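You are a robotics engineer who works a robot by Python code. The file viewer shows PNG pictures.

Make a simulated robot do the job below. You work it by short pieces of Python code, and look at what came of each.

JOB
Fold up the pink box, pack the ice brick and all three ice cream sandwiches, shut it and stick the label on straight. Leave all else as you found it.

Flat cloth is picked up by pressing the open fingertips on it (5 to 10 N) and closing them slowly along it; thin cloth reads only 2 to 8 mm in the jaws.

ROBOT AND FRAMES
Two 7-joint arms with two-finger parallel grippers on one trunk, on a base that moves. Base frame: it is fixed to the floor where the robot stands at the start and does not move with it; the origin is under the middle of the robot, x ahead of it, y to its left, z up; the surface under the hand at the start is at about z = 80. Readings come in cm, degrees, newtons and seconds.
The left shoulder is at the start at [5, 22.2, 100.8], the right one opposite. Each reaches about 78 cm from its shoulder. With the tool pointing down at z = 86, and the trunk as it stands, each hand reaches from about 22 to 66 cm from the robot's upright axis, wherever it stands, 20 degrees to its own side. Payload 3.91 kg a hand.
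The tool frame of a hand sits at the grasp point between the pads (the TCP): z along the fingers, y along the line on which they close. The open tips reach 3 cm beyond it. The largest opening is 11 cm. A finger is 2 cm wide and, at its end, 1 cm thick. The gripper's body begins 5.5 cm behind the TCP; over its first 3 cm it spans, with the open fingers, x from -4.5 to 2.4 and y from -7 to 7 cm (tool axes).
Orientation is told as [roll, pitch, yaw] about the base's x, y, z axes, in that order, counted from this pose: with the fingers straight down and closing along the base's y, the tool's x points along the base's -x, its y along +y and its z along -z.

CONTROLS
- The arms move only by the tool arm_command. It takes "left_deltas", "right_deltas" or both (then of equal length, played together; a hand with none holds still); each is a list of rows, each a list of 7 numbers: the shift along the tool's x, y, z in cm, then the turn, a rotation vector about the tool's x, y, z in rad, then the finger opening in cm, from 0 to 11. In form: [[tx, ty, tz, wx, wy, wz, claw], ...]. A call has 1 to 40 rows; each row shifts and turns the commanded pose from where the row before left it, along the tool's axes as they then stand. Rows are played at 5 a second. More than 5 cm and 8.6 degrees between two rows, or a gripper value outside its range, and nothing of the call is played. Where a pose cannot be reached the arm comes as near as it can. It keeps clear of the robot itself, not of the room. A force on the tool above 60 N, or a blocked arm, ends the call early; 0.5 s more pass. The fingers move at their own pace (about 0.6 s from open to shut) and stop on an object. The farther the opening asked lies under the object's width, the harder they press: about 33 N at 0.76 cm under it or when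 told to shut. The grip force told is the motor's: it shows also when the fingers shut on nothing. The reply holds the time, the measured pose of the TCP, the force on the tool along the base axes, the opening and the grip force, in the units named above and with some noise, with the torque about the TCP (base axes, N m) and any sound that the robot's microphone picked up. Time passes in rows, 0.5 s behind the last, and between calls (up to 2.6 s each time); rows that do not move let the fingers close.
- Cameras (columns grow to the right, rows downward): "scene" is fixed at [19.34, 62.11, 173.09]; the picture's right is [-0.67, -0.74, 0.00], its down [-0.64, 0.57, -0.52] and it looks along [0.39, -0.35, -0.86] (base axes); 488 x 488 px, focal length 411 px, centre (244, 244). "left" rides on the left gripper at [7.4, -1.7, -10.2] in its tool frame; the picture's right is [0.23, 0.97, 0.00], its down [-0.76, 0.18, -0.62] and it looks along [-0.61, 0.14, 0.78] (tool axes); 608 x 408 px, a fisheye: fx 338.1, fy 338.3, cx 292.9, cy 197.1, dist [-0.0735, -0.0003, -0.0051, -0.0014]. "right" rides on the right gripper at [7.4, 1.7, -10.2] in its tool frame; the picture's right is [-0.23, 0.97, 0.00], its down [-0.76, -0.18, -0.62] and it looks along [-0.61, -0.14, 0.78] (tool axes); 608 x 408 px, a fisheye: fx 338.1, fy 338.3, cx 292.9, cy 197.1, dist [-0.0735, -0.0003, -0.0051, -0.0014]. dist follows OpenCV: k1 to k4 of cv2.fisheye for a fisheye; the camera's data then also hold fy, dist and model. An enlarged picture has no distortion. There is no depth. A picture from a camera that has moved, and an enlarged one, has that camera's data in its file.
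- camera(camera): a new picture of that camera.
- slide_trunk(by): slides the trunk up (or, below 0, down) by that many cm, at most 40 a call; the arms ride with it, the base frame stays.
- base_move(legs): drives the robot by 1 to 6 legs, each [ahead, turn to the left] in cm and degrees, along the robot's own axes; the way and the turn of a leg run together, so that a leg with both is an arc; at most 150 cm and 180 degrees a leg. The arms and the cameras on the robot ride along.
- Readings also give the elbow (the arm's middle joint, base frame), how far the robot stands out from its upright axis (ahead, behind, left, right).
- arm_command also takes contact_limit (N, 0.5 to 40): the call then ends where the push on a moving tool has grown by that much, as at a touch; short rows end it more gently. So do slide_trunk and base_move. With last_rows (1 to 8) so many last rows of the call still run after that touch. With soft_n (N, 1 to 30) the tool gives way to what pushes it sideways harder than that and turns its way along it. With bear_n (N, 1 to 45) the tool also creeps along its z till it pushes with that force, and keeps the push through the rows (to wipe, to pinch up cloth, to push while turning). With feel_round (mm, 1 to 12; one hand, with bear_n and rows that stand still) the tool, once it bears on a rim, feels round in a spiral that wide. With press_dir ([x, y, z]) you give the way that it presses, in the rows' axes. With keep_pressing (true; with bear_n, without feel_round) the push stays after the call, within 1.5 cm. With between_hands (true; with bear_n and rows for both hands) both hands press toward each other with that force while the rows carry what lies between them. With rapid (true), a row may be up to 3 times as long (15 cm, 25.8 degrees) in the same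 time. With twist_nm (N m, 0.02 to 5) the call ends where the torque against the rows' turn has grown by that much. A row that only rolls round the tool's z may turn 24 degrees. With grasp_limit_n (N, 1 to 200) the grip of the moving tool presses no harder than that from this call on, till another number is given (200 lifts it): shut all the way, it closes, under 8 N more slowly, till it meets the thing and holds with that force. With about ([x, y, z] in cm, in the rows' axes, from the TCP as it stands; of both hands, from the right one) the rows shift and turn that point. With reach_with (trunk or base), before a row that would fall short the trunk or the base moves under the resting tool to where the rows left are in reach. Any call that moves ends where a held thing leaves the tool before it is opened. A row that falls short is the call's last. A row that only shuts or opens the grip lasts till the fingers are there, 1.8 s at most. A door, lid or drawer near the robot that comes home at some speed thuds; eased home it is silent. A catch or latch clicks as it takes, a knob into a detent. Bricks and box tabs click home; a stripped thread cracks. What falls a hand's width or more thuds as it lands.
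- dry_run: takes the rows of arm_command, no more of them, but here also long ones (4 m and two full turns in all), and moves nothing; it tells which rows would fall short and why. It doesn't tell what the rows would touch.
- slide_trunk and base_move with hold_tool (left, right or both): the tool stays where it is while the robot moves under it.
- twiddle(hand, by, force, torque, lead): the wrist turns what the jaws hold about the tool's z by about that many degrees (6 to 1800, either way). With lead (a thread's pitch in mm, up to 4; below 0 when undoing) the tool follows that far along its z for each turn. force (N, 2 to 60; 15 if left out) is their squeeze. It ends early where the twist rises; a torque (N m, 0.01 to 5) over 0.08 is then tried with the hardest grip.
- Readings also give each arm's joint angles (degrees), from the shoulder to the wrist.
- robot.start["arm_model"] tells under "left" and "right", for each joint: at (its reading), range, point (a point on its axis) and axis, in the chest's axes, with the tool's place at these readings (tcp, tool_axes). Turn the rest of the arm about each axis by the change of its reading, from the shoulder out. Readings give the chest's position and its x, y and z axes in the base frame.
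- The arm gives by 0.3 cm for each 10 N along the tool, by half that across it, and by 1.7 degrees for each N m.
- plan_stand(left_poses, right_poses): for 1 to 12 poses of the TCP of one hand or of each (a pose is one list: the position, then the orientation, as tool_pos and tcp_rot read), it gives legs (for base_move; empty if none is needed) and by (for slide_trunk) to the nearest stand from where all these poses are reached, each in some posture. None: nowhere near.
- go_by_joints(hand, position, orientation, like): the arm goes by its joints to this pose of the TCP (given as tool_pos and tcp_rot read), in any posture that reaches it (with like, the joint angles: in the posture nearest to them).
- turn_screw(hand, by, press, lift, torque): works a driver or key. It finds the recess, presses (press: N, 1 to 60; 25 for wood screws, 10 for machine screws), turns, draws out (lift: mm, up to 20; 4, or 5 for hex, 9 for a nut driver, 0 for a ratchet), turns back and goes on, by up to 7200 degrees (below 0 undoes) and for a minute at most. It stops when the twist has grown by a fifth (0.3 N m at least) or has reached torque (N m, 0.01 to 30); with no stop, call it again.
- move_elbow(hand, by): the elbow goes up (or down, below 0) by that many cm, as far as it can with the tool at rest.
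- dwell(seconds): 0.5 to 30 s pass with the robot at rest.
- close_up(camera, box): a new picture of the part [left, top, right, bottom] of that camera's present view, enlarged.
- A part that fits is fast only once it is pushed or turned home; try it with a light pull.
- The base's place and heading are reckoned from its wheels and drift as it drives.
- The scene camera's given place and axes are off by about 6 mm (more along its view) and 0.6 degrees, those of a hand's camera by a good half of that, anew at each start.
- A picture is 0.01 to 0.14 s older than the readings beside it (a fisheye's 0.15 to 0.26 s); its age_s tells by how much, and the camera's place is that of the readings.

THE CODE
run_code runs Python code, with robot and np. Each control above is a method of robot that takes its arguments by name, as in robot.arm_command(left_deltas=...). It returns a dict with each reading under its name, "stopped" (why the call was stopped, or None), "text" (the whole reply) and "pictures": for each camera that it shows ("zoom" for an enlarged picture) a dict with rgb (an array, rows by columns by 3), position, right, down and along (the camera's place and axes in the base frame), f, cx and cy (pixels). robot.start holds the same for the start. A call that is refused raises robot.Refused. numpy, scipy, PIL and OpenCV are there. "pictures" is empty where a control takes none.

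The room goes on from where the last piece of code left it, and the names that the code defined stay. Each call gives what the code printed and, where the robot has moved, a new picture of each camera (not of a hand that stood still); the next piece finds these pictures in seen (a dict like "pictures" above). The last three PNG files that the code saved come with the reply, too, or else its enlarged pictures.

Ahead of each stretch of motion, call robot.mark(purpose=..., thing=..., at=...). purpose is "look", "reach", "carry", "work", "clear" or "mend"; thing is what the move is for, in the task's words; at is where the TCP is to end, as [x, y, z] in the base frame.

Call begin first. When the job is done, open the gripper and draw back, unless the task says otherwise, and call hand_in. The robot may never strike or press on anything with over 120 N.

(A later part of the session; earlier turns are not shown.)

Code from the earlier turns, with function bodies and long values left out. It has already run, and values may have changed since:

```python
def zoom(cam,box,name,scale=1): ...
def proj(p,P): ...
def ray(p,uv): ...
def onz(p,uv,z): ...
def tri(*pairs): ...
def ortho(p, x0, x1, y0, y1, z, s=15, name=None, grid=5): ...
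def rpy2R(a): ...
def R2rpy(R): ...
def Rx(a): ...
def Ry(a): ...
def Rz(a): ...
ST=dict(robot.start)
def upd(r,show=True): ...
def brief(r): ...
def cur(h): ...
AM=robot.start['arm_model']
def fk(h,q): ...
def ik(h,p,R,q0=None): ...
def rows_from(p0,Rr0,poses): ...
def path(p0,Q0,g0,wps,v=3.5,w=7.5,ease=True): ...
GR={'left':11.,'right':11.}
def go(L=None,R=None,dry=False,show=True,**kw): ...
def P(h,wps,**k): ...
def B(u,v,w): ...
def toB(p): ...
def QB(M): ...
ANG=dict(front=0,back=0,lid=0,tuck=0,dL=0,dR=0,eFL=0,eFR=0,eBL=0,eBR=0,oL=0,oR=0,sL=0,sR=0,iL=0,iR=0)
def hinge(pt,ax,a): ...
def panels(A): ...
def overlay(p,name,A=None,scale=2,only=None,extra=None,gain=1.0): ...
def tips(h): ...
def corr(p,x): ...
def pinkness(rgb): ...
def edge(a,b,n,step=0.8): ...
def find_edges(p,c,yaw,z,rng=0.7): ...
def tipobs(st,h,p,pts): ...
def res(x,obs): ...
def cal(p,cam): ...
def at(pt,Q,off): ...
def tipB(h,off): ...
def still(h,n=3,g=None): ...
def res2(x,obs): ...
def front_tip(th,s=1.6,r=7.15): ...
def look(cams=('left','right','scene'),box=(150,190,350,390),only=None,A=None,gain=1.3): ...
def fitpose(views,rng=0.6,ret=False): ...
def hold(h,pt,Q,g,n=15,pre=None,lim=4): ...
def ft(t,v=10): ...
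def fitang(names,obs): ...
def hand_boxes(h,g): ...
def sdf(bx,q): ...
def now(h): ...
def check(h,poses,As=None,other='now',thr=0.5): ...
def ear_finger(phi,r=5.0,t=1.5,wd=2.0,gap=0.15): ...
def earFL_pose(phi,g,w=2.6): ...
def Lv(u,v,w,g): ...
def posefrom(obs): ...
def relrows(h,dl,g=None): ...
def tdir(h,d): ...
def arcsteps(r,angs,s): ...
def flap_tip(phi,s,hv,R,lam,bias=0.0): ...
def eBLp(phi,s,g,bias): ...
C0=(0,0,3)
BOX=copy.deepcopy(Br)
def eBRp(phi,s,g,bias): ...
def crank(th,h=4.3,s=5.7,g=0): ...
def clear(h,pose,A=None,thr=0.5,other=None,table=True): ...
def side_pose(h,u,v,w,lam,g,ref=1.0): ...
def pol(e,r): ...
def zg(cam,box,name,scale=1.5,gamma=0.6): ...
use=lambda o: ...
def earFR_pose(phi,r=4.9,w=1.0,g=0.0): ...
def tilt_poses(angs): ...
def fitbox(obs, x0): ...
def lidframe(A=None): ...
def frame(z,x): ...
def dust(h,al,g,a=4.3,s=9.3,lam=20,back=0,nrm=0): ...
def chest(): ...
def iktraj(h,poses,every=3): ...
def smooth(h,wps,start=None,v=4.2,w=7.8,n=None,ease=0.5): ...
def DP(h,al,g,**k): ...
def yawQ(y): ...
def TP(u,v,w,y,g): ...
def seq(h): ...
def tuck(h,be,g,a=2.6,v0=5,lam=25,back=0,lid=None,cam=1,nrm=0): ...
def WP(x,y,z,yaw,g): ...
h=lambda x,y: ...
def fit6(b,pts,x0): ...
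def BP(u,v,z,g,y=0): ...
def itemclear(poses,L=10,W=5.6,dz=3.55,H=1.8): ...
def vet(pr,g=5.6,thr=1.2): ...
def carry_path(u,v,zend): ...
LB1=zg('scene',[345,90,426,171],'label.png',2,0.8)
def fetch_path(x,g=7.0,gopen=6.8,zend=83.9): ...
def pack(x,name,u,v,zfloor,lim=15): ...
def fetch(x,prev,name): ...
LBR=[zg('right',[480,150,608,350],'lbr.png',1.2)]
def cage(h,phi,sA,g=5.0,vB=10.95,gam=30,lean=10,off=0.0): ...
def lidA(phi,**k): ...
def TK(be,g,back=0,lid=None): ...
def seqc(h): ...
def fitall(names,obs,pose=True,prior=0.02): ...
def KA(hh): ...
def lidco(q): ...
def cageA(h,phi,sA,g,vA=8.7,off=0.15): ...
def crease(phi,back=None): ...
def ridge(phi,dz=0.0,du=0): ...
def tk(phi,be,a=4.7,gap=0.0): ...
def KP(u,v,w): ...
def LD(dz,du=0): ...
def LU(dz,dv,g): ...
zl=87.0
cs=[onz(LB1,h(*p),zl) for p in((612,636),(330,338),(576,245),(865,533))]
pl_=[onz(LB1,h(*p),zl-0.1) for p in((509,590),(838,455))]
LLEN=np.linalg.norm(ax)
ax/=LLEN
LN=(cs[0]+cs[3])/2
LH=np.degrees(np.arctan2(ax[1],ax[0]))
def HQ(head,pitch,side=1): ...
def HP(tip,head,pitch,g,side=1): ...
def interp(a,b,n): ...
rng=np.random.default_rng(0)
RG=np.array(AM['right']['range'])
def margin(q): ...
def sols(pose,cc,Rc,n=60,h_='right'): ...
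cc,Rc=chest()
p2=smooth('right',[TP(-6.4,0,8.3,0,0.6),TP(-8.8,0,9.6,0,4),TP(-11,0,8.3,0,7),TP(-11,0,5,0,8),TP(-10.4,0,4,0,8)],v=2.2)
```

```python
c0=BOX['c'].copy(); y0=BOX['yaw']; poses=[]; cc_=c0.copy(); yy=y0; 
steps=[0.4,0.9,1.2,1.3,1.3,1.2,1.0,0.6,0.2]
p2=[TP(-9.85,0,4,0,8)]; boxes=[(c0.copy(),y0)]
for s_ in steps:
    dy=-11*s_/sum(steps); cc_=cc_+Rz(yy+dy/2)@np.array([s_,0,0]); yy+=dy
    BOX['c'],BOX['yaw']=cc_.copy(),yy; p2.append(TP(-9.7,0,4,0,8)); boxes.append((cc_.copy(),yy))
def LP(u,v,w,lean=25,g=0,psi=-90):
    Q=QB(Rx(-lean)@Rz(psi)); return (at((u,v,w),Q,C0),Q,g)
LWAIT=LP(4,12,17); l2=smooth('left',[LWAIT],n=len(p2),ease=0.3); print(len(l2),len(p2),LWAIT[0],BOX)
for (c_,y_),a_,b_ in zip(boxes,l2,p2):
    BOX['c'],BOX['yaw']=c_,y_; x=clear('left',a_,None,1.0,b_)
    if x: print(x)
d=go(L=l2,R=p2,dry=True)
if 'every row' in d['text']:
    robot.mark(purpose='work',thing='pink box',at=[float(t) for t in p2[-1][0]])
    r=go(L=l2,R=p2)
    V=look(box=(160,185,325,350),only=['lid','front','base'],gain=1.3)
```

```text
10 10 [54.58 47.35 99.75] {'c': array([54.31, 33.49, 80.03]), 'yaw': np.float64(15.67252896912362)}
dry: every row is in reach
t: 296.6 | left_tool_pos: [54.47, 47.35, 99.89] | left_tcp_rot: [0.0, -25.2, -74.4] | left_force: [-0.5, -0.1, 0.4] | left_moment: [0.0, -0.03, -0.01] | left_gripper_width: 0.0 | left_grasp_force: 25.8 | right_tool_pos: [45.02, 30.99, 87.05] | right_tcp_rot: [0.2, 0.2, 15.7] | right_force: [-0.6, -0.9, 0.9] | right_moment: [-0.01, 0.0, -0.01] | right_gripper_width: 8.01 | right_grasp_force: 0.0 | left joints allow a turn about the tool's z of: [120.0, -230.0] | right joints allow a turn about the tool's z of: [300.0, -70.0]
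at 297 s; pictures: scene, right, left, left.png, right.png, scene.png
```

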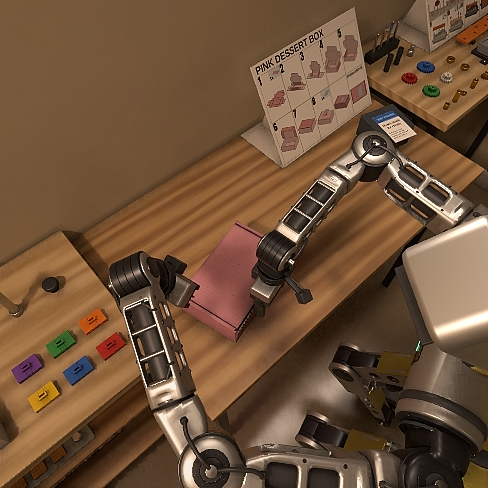

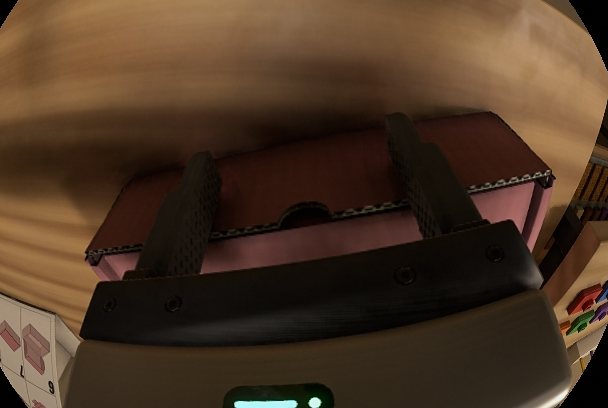

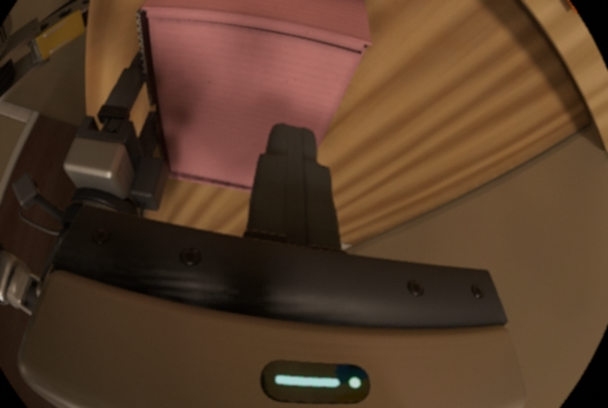

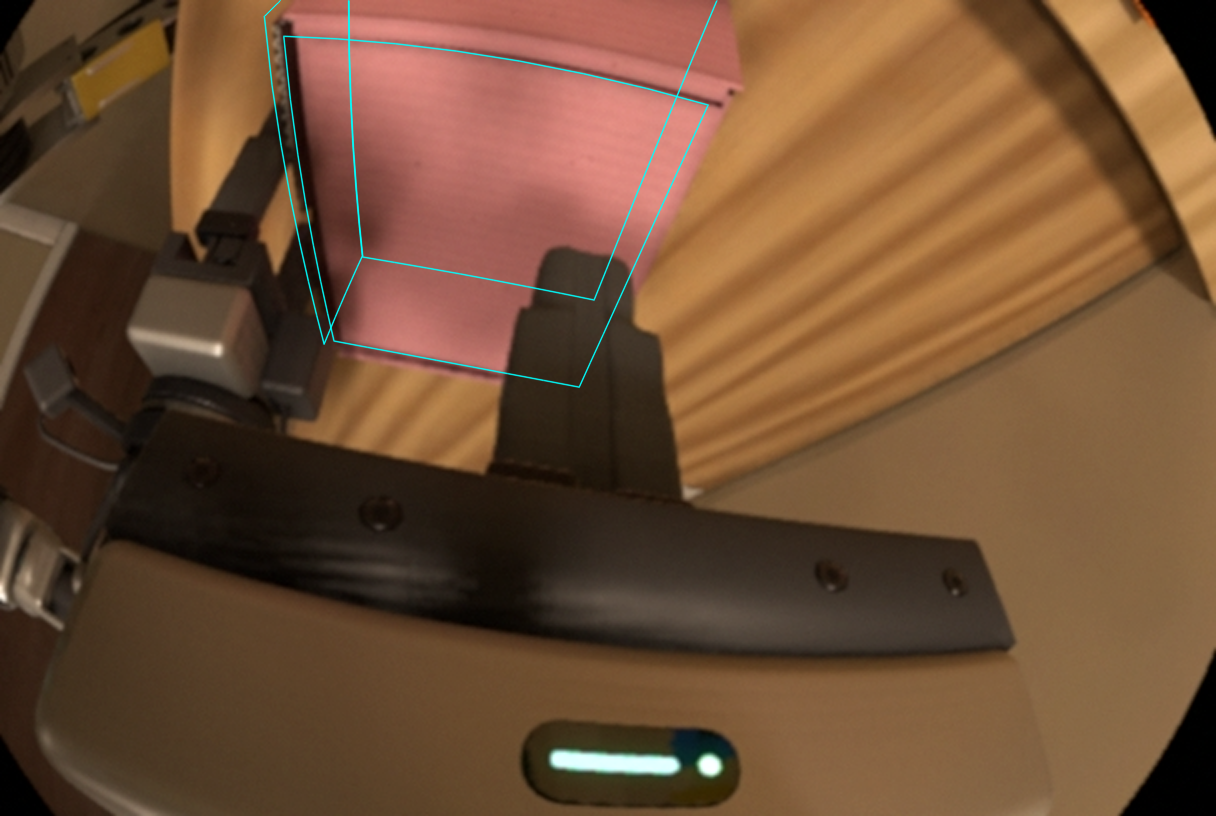

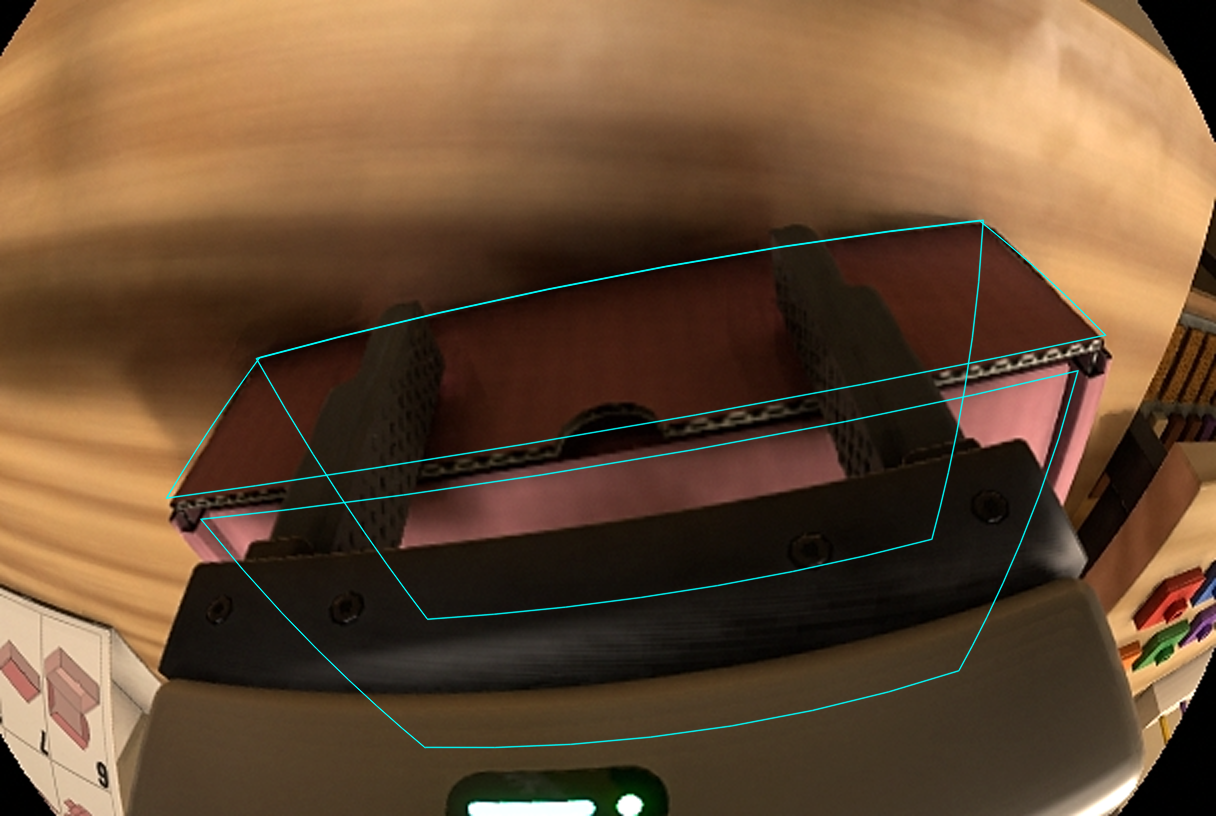

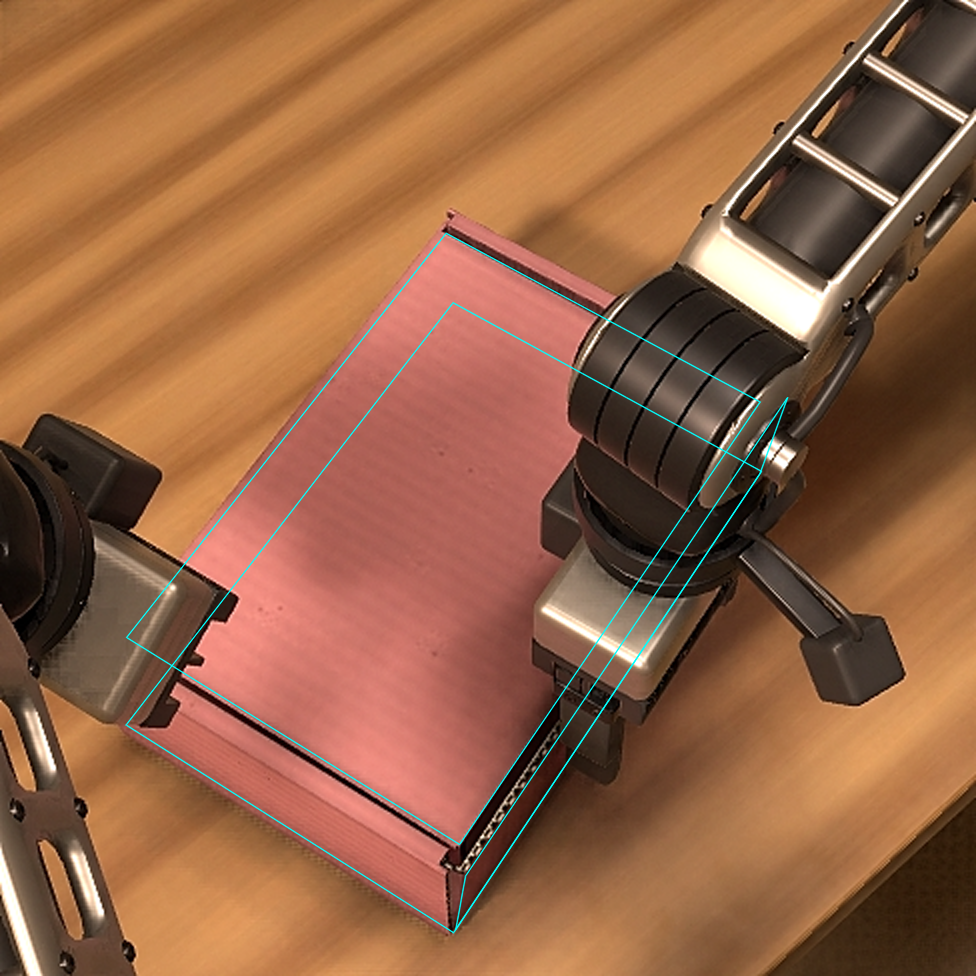

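```python
ANG.update(back=92,lid=89,front=87,tuck=90)
cc,Rc=chest(); qn=np.array(ST['right_joint angles']); print(qn)
def fkw(q,g): p,R_,pts=fk('right',q); return (Rc@p+cc,Rc@R_,g),pts@Rc.T+cc
s0=TP(-12,-3,11,-4,6)
qa,e=ik('right',Rc.T@(s0[0]-cc),Rc.T@s0[1],qn); print(qa.round(0),e)
PRE=HP(LN-ax*5+np.array([0,0,3.0]),LH,0,3,1)
for q0 in([87,121,-126,110,-65,-44,-120],[105,121,-132,115,-70,-30,-125]):
    qb,e=ik('right',Rc.T@(PRE[0]-cc),Rc.T@PRE[1],q0); print(qb.round(0),e)
    for t in np.linspace(0,1,9):
        ps,pts=fkw(qa+(qb-qa)*t,3); print('  ',round(t,2),ps[0].round(0),ps[1][:,2].round(2),'wrist',pts[5].round(0),'elbow',pts[3].round(0),clear('right',ps,None,2))
```

```text
[ 99.3  17.2 -99.6  98.6 -82.   81.8 -97.6]
[107.  24. -95. 106. -74.  88. -92.] 4.675191098167155e-05
[  80.  135. -123.  123.  -70.  -43. -119.] 7.159575183119464e-05
   0.0 [44. 27. 94.] [-0. -0. -1.] wrist [ 44.  27. 113.] elbow [ 46.  -1. 113.] []
   0.12 [47. 25. 92.] [-0.08  0.27 -0.96] wrist [ 49.  20. 110.] elbow [ 46.  -8. 111.] ['tip+/front 1.85', 'tip-/front 0.70', 'tip+/lid 1.95', 'tip-/lid 1.25', 'tip+/tuck 1.95', 'tip-/tuck 1.26']
   0.25 [51. 22. 90.] [-0.04  0.52 -0.85] wrist [ 52.  12. 106.] elbow [ 43. -15. 109.] ['tip-/front 0.85', 'fing-/front 0.79', 'tip+/lid 0.73', 'tip-/lid -0.44', 'fing-/lid 0.82', 'tip-/tuck 0.10', 'fing-/tuck 1.05', 'tip-/eFR 0.39', 'fing-/eFR 0.50', 'tip-/dR -0.22', 'fing-/dR 0.88', 'tip-/oR 0.32', 'fing-/oR -0.03', 'tip-/iR -0.13', 'fing-/iR 0.14']
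   0.38 [55. 17. 88.] [ 0.12  0.69 -0.71] wrist [ 53.   4. 102.] elbow [ 39. -21. 107.] ['tip+/lid 1.26', 'tip+/eFR 0.97', 'tip+/dR 1.26', 'tip+/oR 0.21', 'tip-/oR 1.96', 'tip+/iR 0.65']
   0.5 [59. 10. 87.] [ 0.36  0.75 -0.56] wrist [52. -4. 98.] elbow [ 34. -25. 105.] []
   0.62 [60.  1. 87.] [ 0.63  0.66 -0.42] wrist [ 48. -11.  95.] elbow [ 27. -28. 105.] []
   0.75 [59. -9. 87.] [ 0.86  0.43 -0.28] wrist [ 43. -17.  92.] elbow [ 20. -30. 105.] []
   0.88 [ 55. -20.  88.] [ 0.98  0.1  -0.15] wrist [ 36. -22.  91.] elbow [ 13. -29. 106.] []
   1.0 [ 47. -30.  90.] [ 0.97 -0.26  0.  ] wrist [ 29. -25.  90.] elbow [  6. -27. 108.] []
[  94.  142. -125.  123.  -71.  -31. -127.] 8.375386722030026e-05
   0.0 [44. 27. 94.] [-0. -0. -1.] wrist [ 44.  27. 113.] elbow [ 46.  -1. 113.] []
   0.12 [48. 25. 93.] [-0.06  0.25 -0.97] wrist [ 49.  20. 111.] elbow [ 45.  -9. 112.] ['tip-/front 1.64', 'tip-/lid 1.82', 'tip-/tuck 1.82']
   0.25 [53. 21. 91.] [ 0.    0.49 -0.87] wrist [ 53.  11. 108.] elbow [ 43. -16. 110.] ['tip-/front 1.84', 'tip-/lid 0.91', 'tip-/tuck 1.68', 'tip-/eFR 0.52', 'tip-/dR 0.91', 'tip-/oR -0.00', 'tip-/iR 0.25']
   0.38 [57. 15. 91.] [ 0.16  0.66 -0.73] wrist [ 54.   3. 105.] elbow [ 38. -22. 108.] []
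   0.5 [60.  8. 90.] [ 0.4   0.72 -0.58] wrist [ 52.  -6. 101.] elbow [ 32. -26. 106.] []
   0.62 [61. -1. 90.] [ 0.65  0.64 -0.41] wrist [ 48. -13.  98.] elbow [ 25. -29. 104.] []
   0.75 [ 59. -11.  90.] [ 0.87  0.42 -0.26] wrist [ 43. -19.  95.] elbow [ 17. -30. 103.] []
   0.88 [ 55. -21.  90.] [ 0.99  0.1  -0.12] wrist [ 36. -23.  92.] elbow [ 10. -28. 103.] []
   1.0 [ 47. -30.  90.] [ 0.97 -0.26  0.  ] wrist [ 29. -25.  90.] elbow [  3. -25. 103.] []
at 297 s; pictures: none, as the robot has not moved
```

```python
def envclear(pose,h_='right'):
    p,Q,g=pose; out={}
    for k,bx in hand_boxes(h_,g).items():
        c=np.array([[x,y,z] for x in np.linspace(*bx[0],4) for y in np.linspace(*bx[1],4) for z in np.linspace(*bx[2],5)])@Q.T+p
        loc=(c-np.array([LN[0],LN[1],0]))@Rz(LH)
        for n,d in(('disp',sdf(np.array([[2.4,14],[-6,6],[80,87.1]]),loc).min()),('label',sdf(np.array([[0,11.5],[-3.8,3.8],[86.9,87.1]]),loc).min()),('table',c[:,2].min()-80),('card',sdf(np.array([[72,95],[-46,0],[80,115]]),c).min()),('box',sdf(np.array([[-8.7,8.2],[-12.4,12.4],[0,7.8]]),(c-BOX['c'])@Rz(BOX['yaw'])).min())):
            out[n]=min(out.get(n,99),round(float(d),1))
    return out
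s0=TP(-12,-5,15.5,-5,4)
qa,e=ik('right',Rc.T@(s0[0]-cc),Rc.T@s0[1],qn); print(qa.round(0),e)
PRE=HP(LN-ax*3+np.array([0,0,5.5]),LH,6,3,1)
qb,e=ik('right',Rc.T@(PRE[0]-cc),Rc.T@PRE[1],[80,118,-123,110,-65,-44,-120]); print(qb.round(0),e)
for t in np.linspace(0,1,13):
    ps,pts=fkw(qa+(qb-qa)*t,3); print('  ',round(t,2),ps[0].round(0),envclear(ps))
PICK=HP(LN+ax*1.6,LH,0,3,1)
print([ik('right',Rc.T@(p-cc),Rc.T@Q,qb)[0].round(0) for p,Q,g in(HP(LN-ax*2,LH,0,3,1),PICK)],envclear(PICK))
```

```text
[111.  27. -91. 106. -69.  93. -94.] 5.761656496921577e-05
[  70.  134. -109.  124.  -55.  -36. -124.] 0.00019708763086195215
   0.0 [44. 25. 99.] {'disp': 52.0, 'label': 52.8, 'table': 15.5, 'card': 31.7, 'box': 8.0}
   0.08 [46. 25. 97.] {'disp': 48.8, 'label': 49.7, 'table': 13.2, 'card': 25.5, 'box': 5.5}
   0.17 [48. 23. 95.] {'disp': 45.1, 'label': 46.1, 'table': 11.3, 'card': 19.9, 'box': 3.5}
   0.25 [50. 22. 94.] {'disp': 39.5, 'label': 40.6, 'table': 9.9, 'card': 16.5, 'box': 2.1}
   0.33 [53. 19. 93.] {'disp': 32.5, 'label': 33.6, 'table': 8.7, 'card': 14.2, 'box': 1.2}
   0.42 [55. 16. 92.] {'disp': 26.0, 'label': 27.0, 'table': 7.8, 'card': 13.4, 'box': 3.2}
   0.5 [58. 11. 91.] {'disp': 20.7, 'label': 21.2, 'table': 6.9, 'card': 12.1, 'box': 7.6}
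   0.58 [59.  5. 90.] {'disp': 17.3, 'label': 17.0, 'table': 6.2, 'card': 10.8, 'box': 13.5}
   0.67 [60. -1. 89.] {'disp': 15.5, 'label': 15.0, 'table': 5.7, 'card': 8.4, 'box': 20.2}
   0.75 [59. -9. 89.] {'disp': 12.1, 'label': 12.3, 'table': 5.6, 'card': 8.8, 'box': 24.3}
   0.83 [ 57. -16.  89.] {'disp': 8.1, 'label': 7.7, 'table': 5.6, 'card': 10.9, 'box': 28.9}
   0.92 [ 54. -24.  91.] {'disp': 3.4, 'label': 4.1, 'table': 6.4, 'card': 14.7, 'box': 33.9}
   1.0 [ 49. -31.  93.] {'disp': 6.4, 'label': 4.4, 'table': 8.2, 'card': 19.7, 'box': 39.0}
[array([  78.,  124., -126.,  115.,  -68.,  -51., -116.]), array([  77.,  118., -123.,  110.,  -64.,  -50., -116.])] {'disp': 0.8, 'label': 1.4, 'table': 1.8, 'card': 15.5, 'box': 38.7}
at 297 s; pictures: none, as the robot has not moved
```

```python
s0=TP(-12.5,-8,18,-6,3)
qa,e=ik('right',Rc.T@(s0[0]-cc),Rc.T@s0[1],qn)
print(min(envclear(fkw(qa+(qb-qa)*t,3)[0])['box'] for t in np.linspace(0,1,21)),min(envclear(fkw(qa+(qb-qa)*t,3)[0])['disp'] for t in np.linspace(0,1,21)))
p2=smooth('right',[TP(-11.5,-0.3,6,0,7),TP(-12.3,-3,12,-2,5),s0],ease=0)
robot.mark(purpose='reach',thing='label',at=[float(t) for t in PICK[0]])
r=go(R=p2)
r=upd(robot.go_by_joints(hand='right',position=[float(t) for t in PRE[0]],orientation=[float(t) for t in R2rpy(PRE[1])],like=[float(t) for t in qb]))
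print(ST['right_joint angles'],cur('right'),PRE)
LB2=zg('right',[150,0,480,330],'lbr.png',1.5); sc=zg('scene',[345,90,445,190],'label.png',2,0.8)
```

```text
3.5 4.0
t: 298.1 | left_tool_pos: [54.45, 47.36, 99.92] | left_tcp_rot: [0.2, -25.1, -74.5] | left_force: [0.0, 0.0, 1.0] | left_moment: [-0.01, 0.0, -0.01] | left_gripper_width: 0.0 | left_grasp_force: 25.5 | right_tool_pos: [44.4, 22.39, 100.94] | right_tcp_rot: [0.2, -0.3, 9.4] | right_force: [-0.5, -0.1, -0.1] | right_moment: [0.0, 0.03, 0.0] | right_gripper_width: 3.02 | right_grasp_force: 0.0 | right joints allow a turn about the tool's z of: [300.0, -80.0]
t: 302.0 | left_tool_pos: [54.45, 47.36, 99.93] | left_tcp_rot: [0.2, -25.1, -74.5] | left_force: [0.2, -0.2, -0.1] | left_moment: [0.02, -0.01, -0.02] | left_gripper_width: 0.0 | left_grasp_force: 25.3 | right_tool_pos: [48.84, -30.77, 92.81] | right_tcp_rot: [84.1, 0.0, -105.3] | right_force: [0.3, 0.2, -0.9] | right_moment: [0.01, -0.02, 0.0] | right_gripper_width: 3.02 | right_grasp_force: 0.0
[66.8, 133.9, -107.2, 124.5, -56.0, -37.7, -121.1] (array([ 48.84, -30.77,  92.81]), array([[ 0.26,  0.1 ,  0.96],
       [ 0.96, -0.03, -0.26],
       [ 0.  ,  0.99, -0.1 ]])) (array([ 48.88, -30.72,  92.81]), array([[ 0.26,  0.1 ,  0.96],
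       [ 0.97, -0.03, -0.26],
       [ 0.  ,  0.99, -0.1 ]]), 3)
at 302 s; pictures: scene, right, lbr.png, label.png
```

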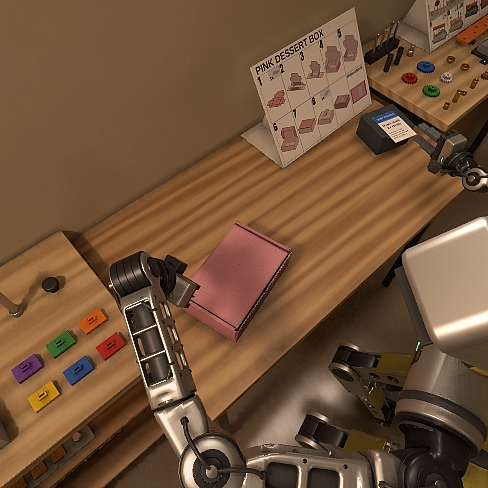

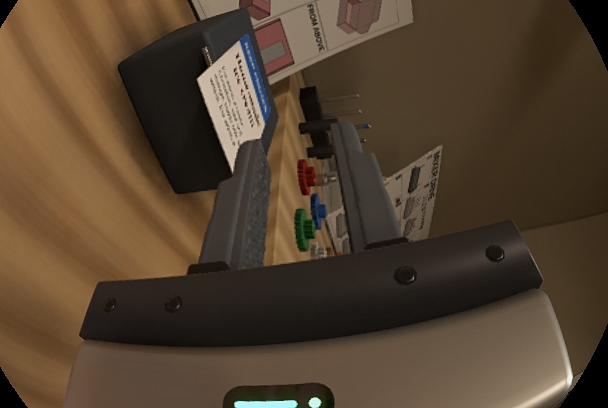

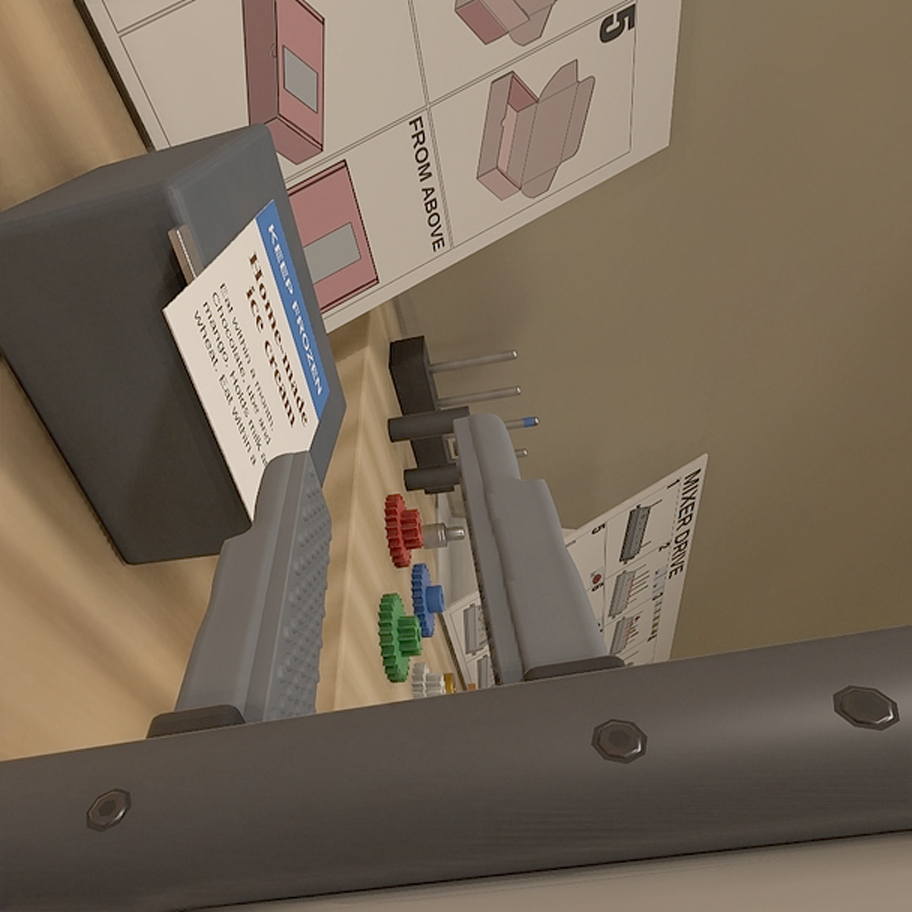

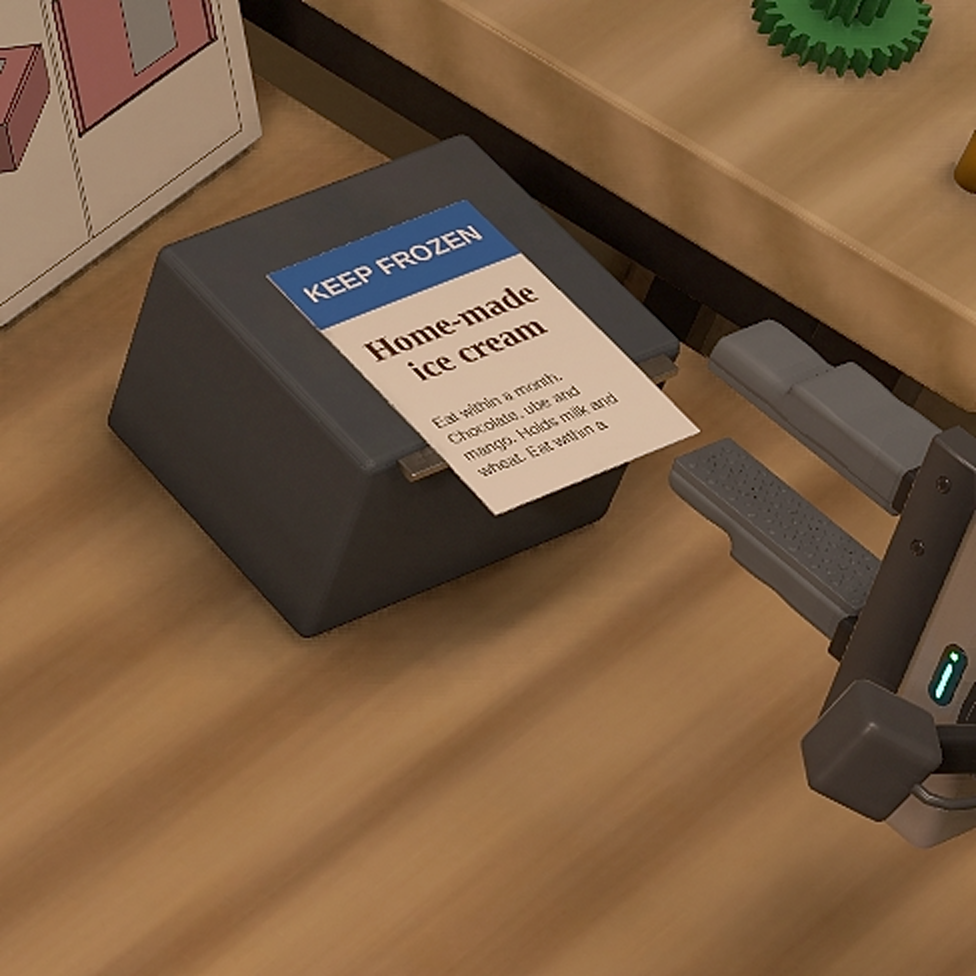

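```python
k=1.5
for n,s_,r_,r0 in(('nearL',(612,636),(163,309),(494,203)),('farL',(330,338),(274,199),(730,218)),('farR',(576,245),(331,388),(547,281))):
    print(n,tri((LB1,h(*s_)),(LB2,(r_[0]/k,r_[1]/k))),tri((LBR[0],(r0[0]/1.2,r0[1]/1.2)),(LB2,(r_[0]/k,r_[1]/k))),onz(LB2,(r_[0]/k,r_[1]/k),87.0))
print(tri((LB1,h(509,590)),(LB2,(170/k,230/k))))
# finger tips as seen by the scene camera
p,Q,g=now('right'); tips=[p+Q@np.array([x,y,3]) for x in(1,-1) for y in(-1.5,1.5,2.5,-2.5)]
overlay(sc,'ov.png',only=['none'],extra=np.array(tips))
```

```text
nearL (array([ 55.63, -28.75,  87.11]), [0.19, 0.19]) (array([ 55.5 , -28.85,  87.23]), [0.09, 0.09]) [ 56.08 -29.14  87.  ]
farL (array([ 66.59, -31.66,  87.32]), [0.27, 0.27]) (array([ 66.9 , -32.03,  87.33]), [0.07, 0.07]) [ 68.24 -32.6   87.  ]
farR (array([ 64.44, -38.75,  87.53]), [0.28, 0.28]) (array([ 63.3 , -38.2 ,  87.89]), [0.15, 0.15]) [ 66.53 -40.68  87.  ]
(array([ 58.28, -28.22,  86.98]), [0.16, 0.16])
at 302 s; pictures: ov.png
```

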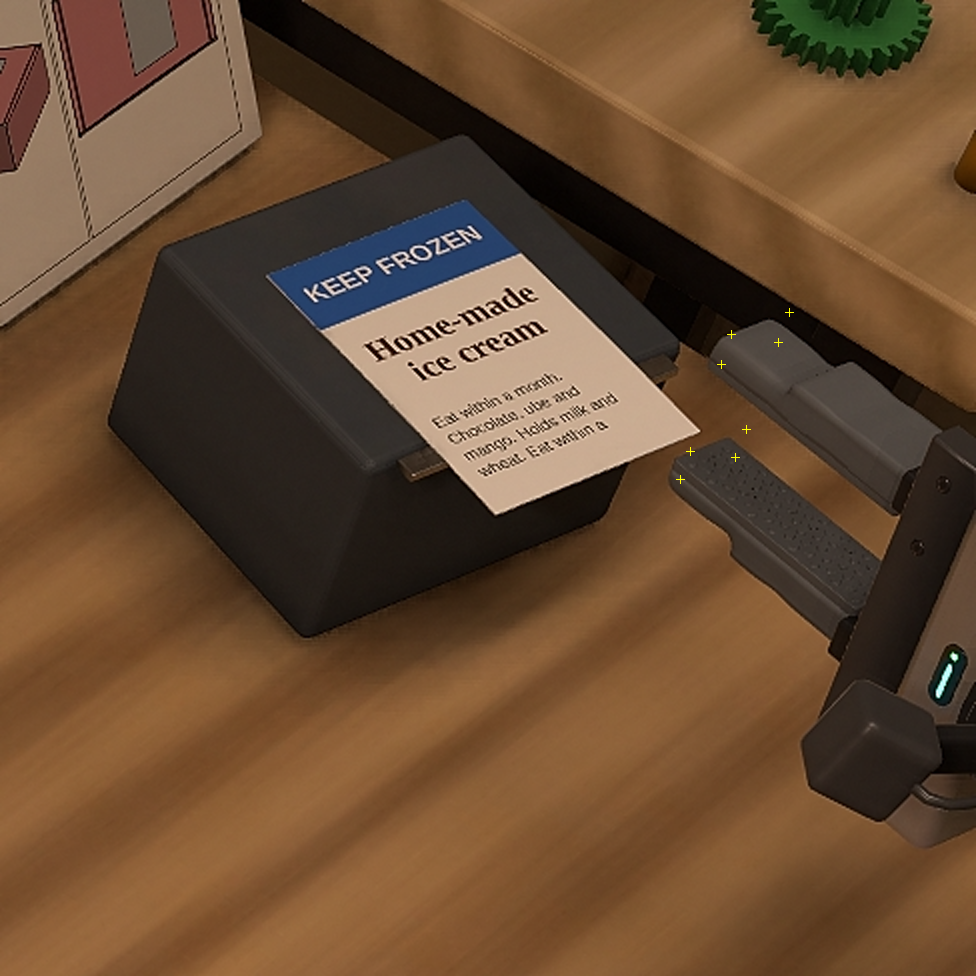

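```python
LN=np.array([54.5,-32.5,87.2]); LH=-15.3; ax=Rz(LH)@np.array([1.,0,0])
p2=smooth('right',[HP(LN-ax*2.4+np.array([0,0,1.5]),LH,2,3),HP(LN-ax*1.0,LH,0,2.8),HP(LN+ax*1.4,LH,0,2.4)],v=2.0)
d=go(R=p2,dry=True)
if 'every row' in d['text']:
    r=go(R=p2); print(ST['right_joint angles'])
    LB3=zg('right',[170,0,430,260],'lbr.png',1.5); sc=zg('scene',[365,100,445,180],'label.png',2,0.8)
```

```text
dry: every row is in reach
t: 303.5 | left_tool_pos: [54.45, 47.37, 99.89] | left_tcp_rot: [0.1, -25.1, -74.5] | left_force: [-0.4, 0.4, 0.6] | left_moment: [-0.02, 0.01, 0.0] | left_gripper_width: 0.0 | left_grasp_force: 25.8 | right_tool_pos: [53.09, -32.07, 87.17] | right_tcp_rot: [90.1, -0.2, -105.2] | right_force: [-0.1, 0.3, 0.5] | right_moment: [0.02, -0.02, 0.02] | right_gripper_width: 2.41 | right_grasp_force: 0.0 | right joints allow a turn about the tool's z of: [340.0, -60.0]
[77.6, 118.8, -122.7, 110.0, -64.5, -49.2, -115.8]
at 303 s; pictures: scene, right, lbr.png, label.png
```

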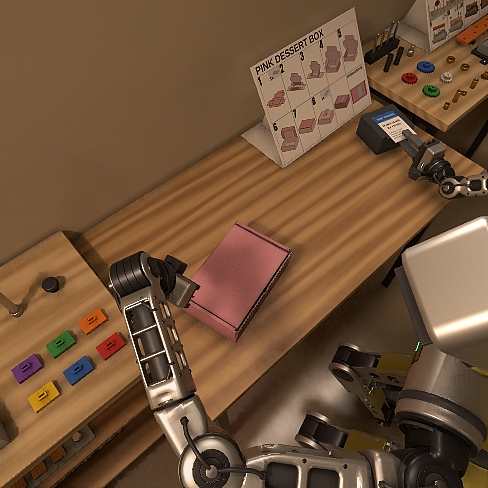

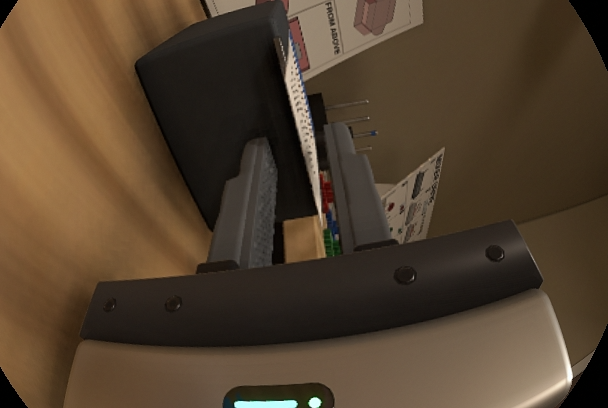

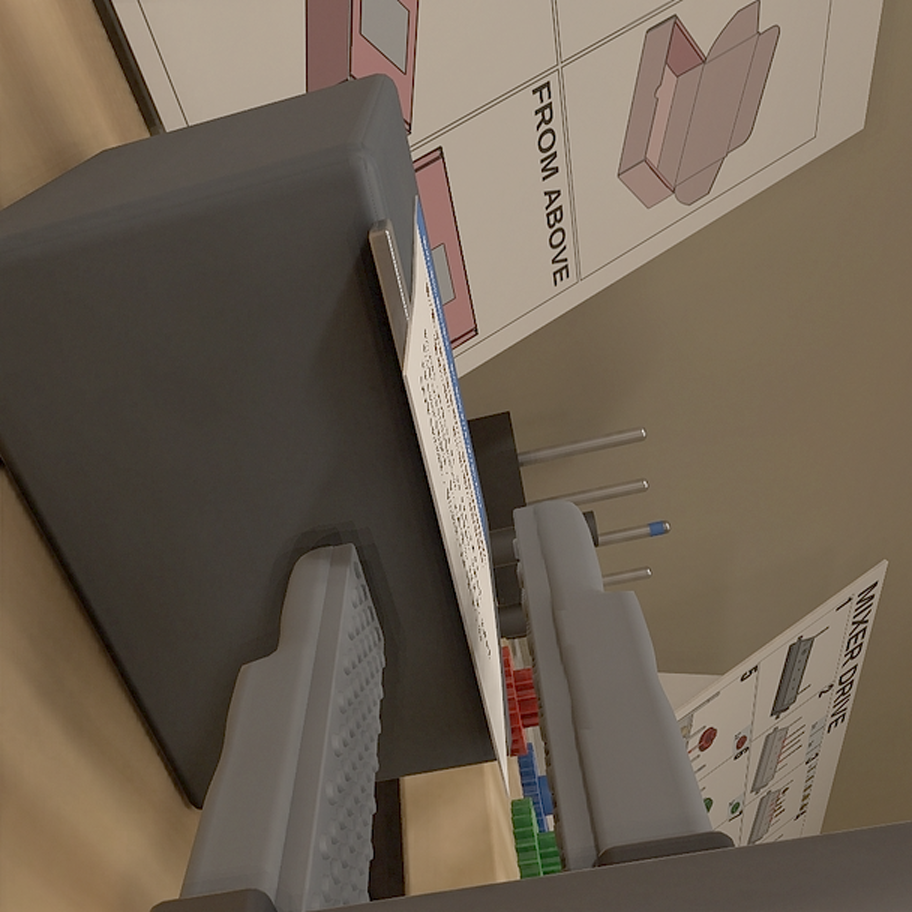

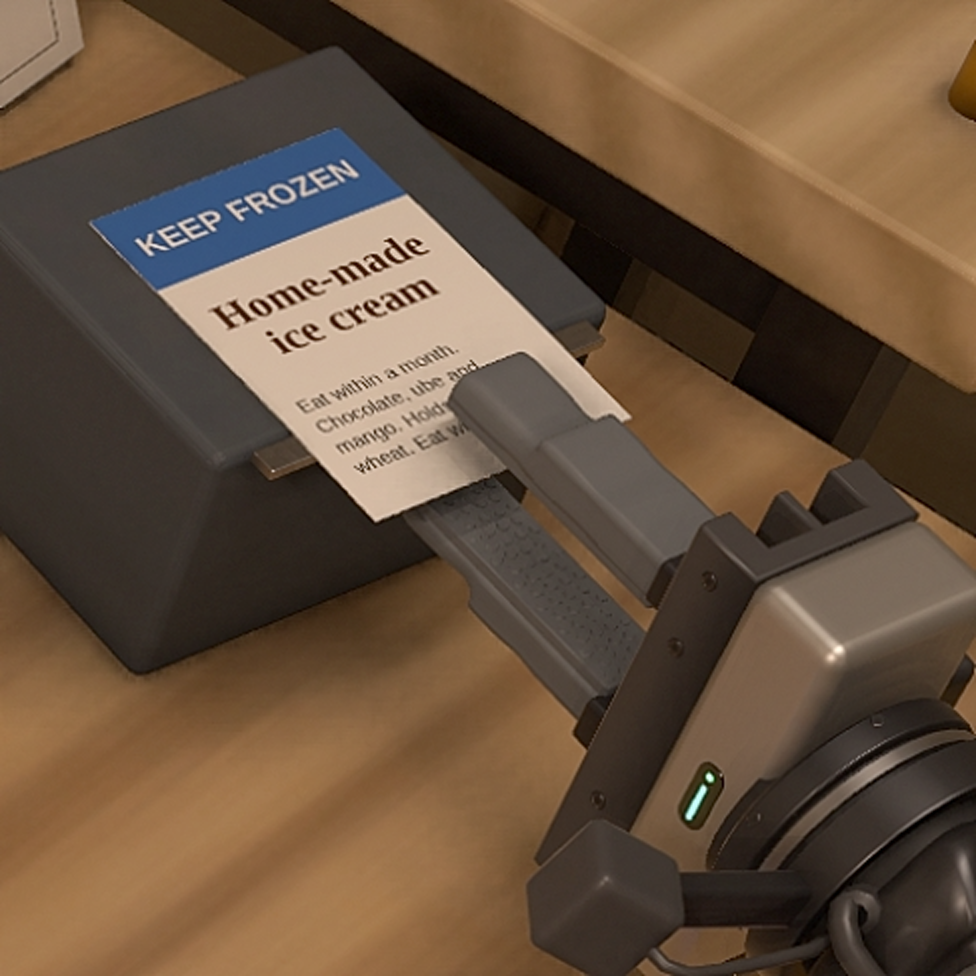

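```python
p,Q,g=now('right'); k=1.5
nl,e1=tri((LB2,(163/k,309/k)),(LB3,(404/k,375/k)),(LBR[0],(494/1.2,203/1.2))); fl,e2=tri((LB2,(274/k,199/k)),(LB3,(416/k,195/k)),(LBR[0],(730/1.2,218/1.2))); nr,e3=tri((LB3,(507/k,800/k)),(LBR[1],(690/1.4,448/1.4)))
for n,x,e in(('nl',nl,e1),('fl',fl,e2),('nr',nr,e3)): print(n,x,Q.T@(x-p),e)
pf=[p+Q@np.array([x,y,3]) for x in(1,-1) for y in(-1.2,1.2)]
overlay(LB3,'ov.png',only=['none'],extra=np.array(pf+[nl,fl,nr]),scale=1.5)
```

```text
nl [ 55.11 -28.49  87.47] [3.98 0.31 1.01] [0.11, 0.11, 0.15]
fl [ 66.32 -31.65  87.52] [ 3.87  0.34 12.66] [0.11, 0.09, 0.11]
nr [ 53.08 -35.49  87.38] [-3.3   0.2   0.88] [0.21, 0.21]
at 303 s; pictures: ov.png
```

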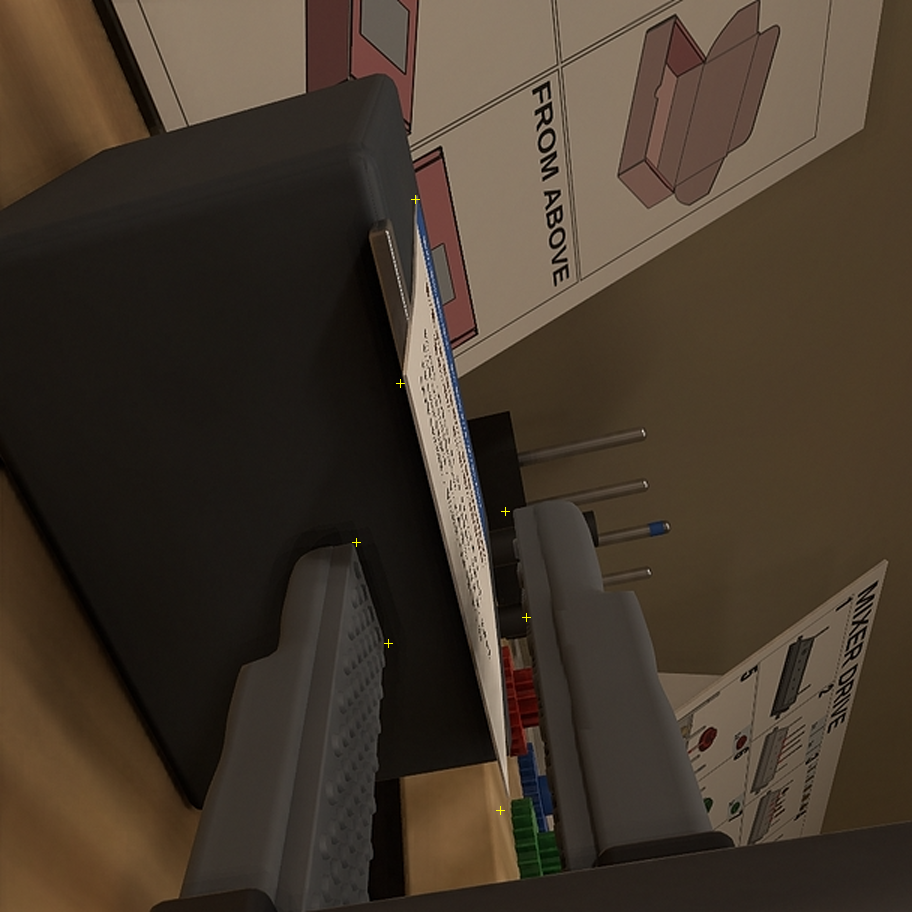

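```python
r=upd(robot.arm_command(right_deltas=[[0.2,0.3,-0.15,0,0,0,1.4],[0,0,0,0,0,0,0.6]]+[[0,0,0,0,0,0,0]]*4,grasp_limit_n=20)); GR['right']=0
robot.mark(purpose='carry',thing='label',at=[float(t) for t in B(-6.8,-2,9.3)])
r=upd(robot.arm_command(right_deltas=[[0,0.35,-0.3,0,0,0,0]]*6,contact_limit=8))
LB4=zg('right',[150,0,450,300],'lbr.png',1.5); sc=zg('scene',[365,100,445,180],'label.png',2,0.8)
```

```text
t: 305.1 | left_tool_pos: [54.44, 47.36, 99.9] | left_tcp_rot: [0.2, -25.1, -74.5] | left_force: [0.3, 0.0, 0.2] | left_mean force: [-0.1, 0.31, 0.0] | left_moment: [0.01, -0.02, 0.01] | left_gripper_width: 0.0 | left_grasp_force: 25.9 | right_tool_pos: [53.04, -31.85, 87.46] | right_tcp_rot: [90.2, -0.1, -105.2] | right_force: [-0.1, -1.1, 1.5] | right_mean force: [0.11, 0.07, 1.13] | right_moment: [-0.03, -0.06, 0.01] | right_gripper_width: 0.02 | right_grasp_force: 10.8 | right joints allow a turn about the tool's z of: [350.0, -60.0]
t: 306.7 | left_tool_pos: [54.44, 47.36, 99.9] | left_tcp_rot: [0.2, -25.1, -74.5] | left_force: [0.1, 0.5, 0.8] | left_moment: [0.0, 0.03, -0.03] | left_gripper_width: 0.0 | left_grasp_force: 26.3 | right_tool_pos: [51.19, -31.3, 89.46] | right_tcp_rot: [90.0, -0.1, -105.2] | right_force: [0.3, 0.0, -1.1] | right_moment: [0.0, -0.01, -0.01] | right_gripper_width: 0.02 | right_grasp_force: 11.2 | right joints allow a turn about the tool's z of: [340.0, -60.0]
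at 307 s; pictures: scene, right, lbr.png, label.png
```

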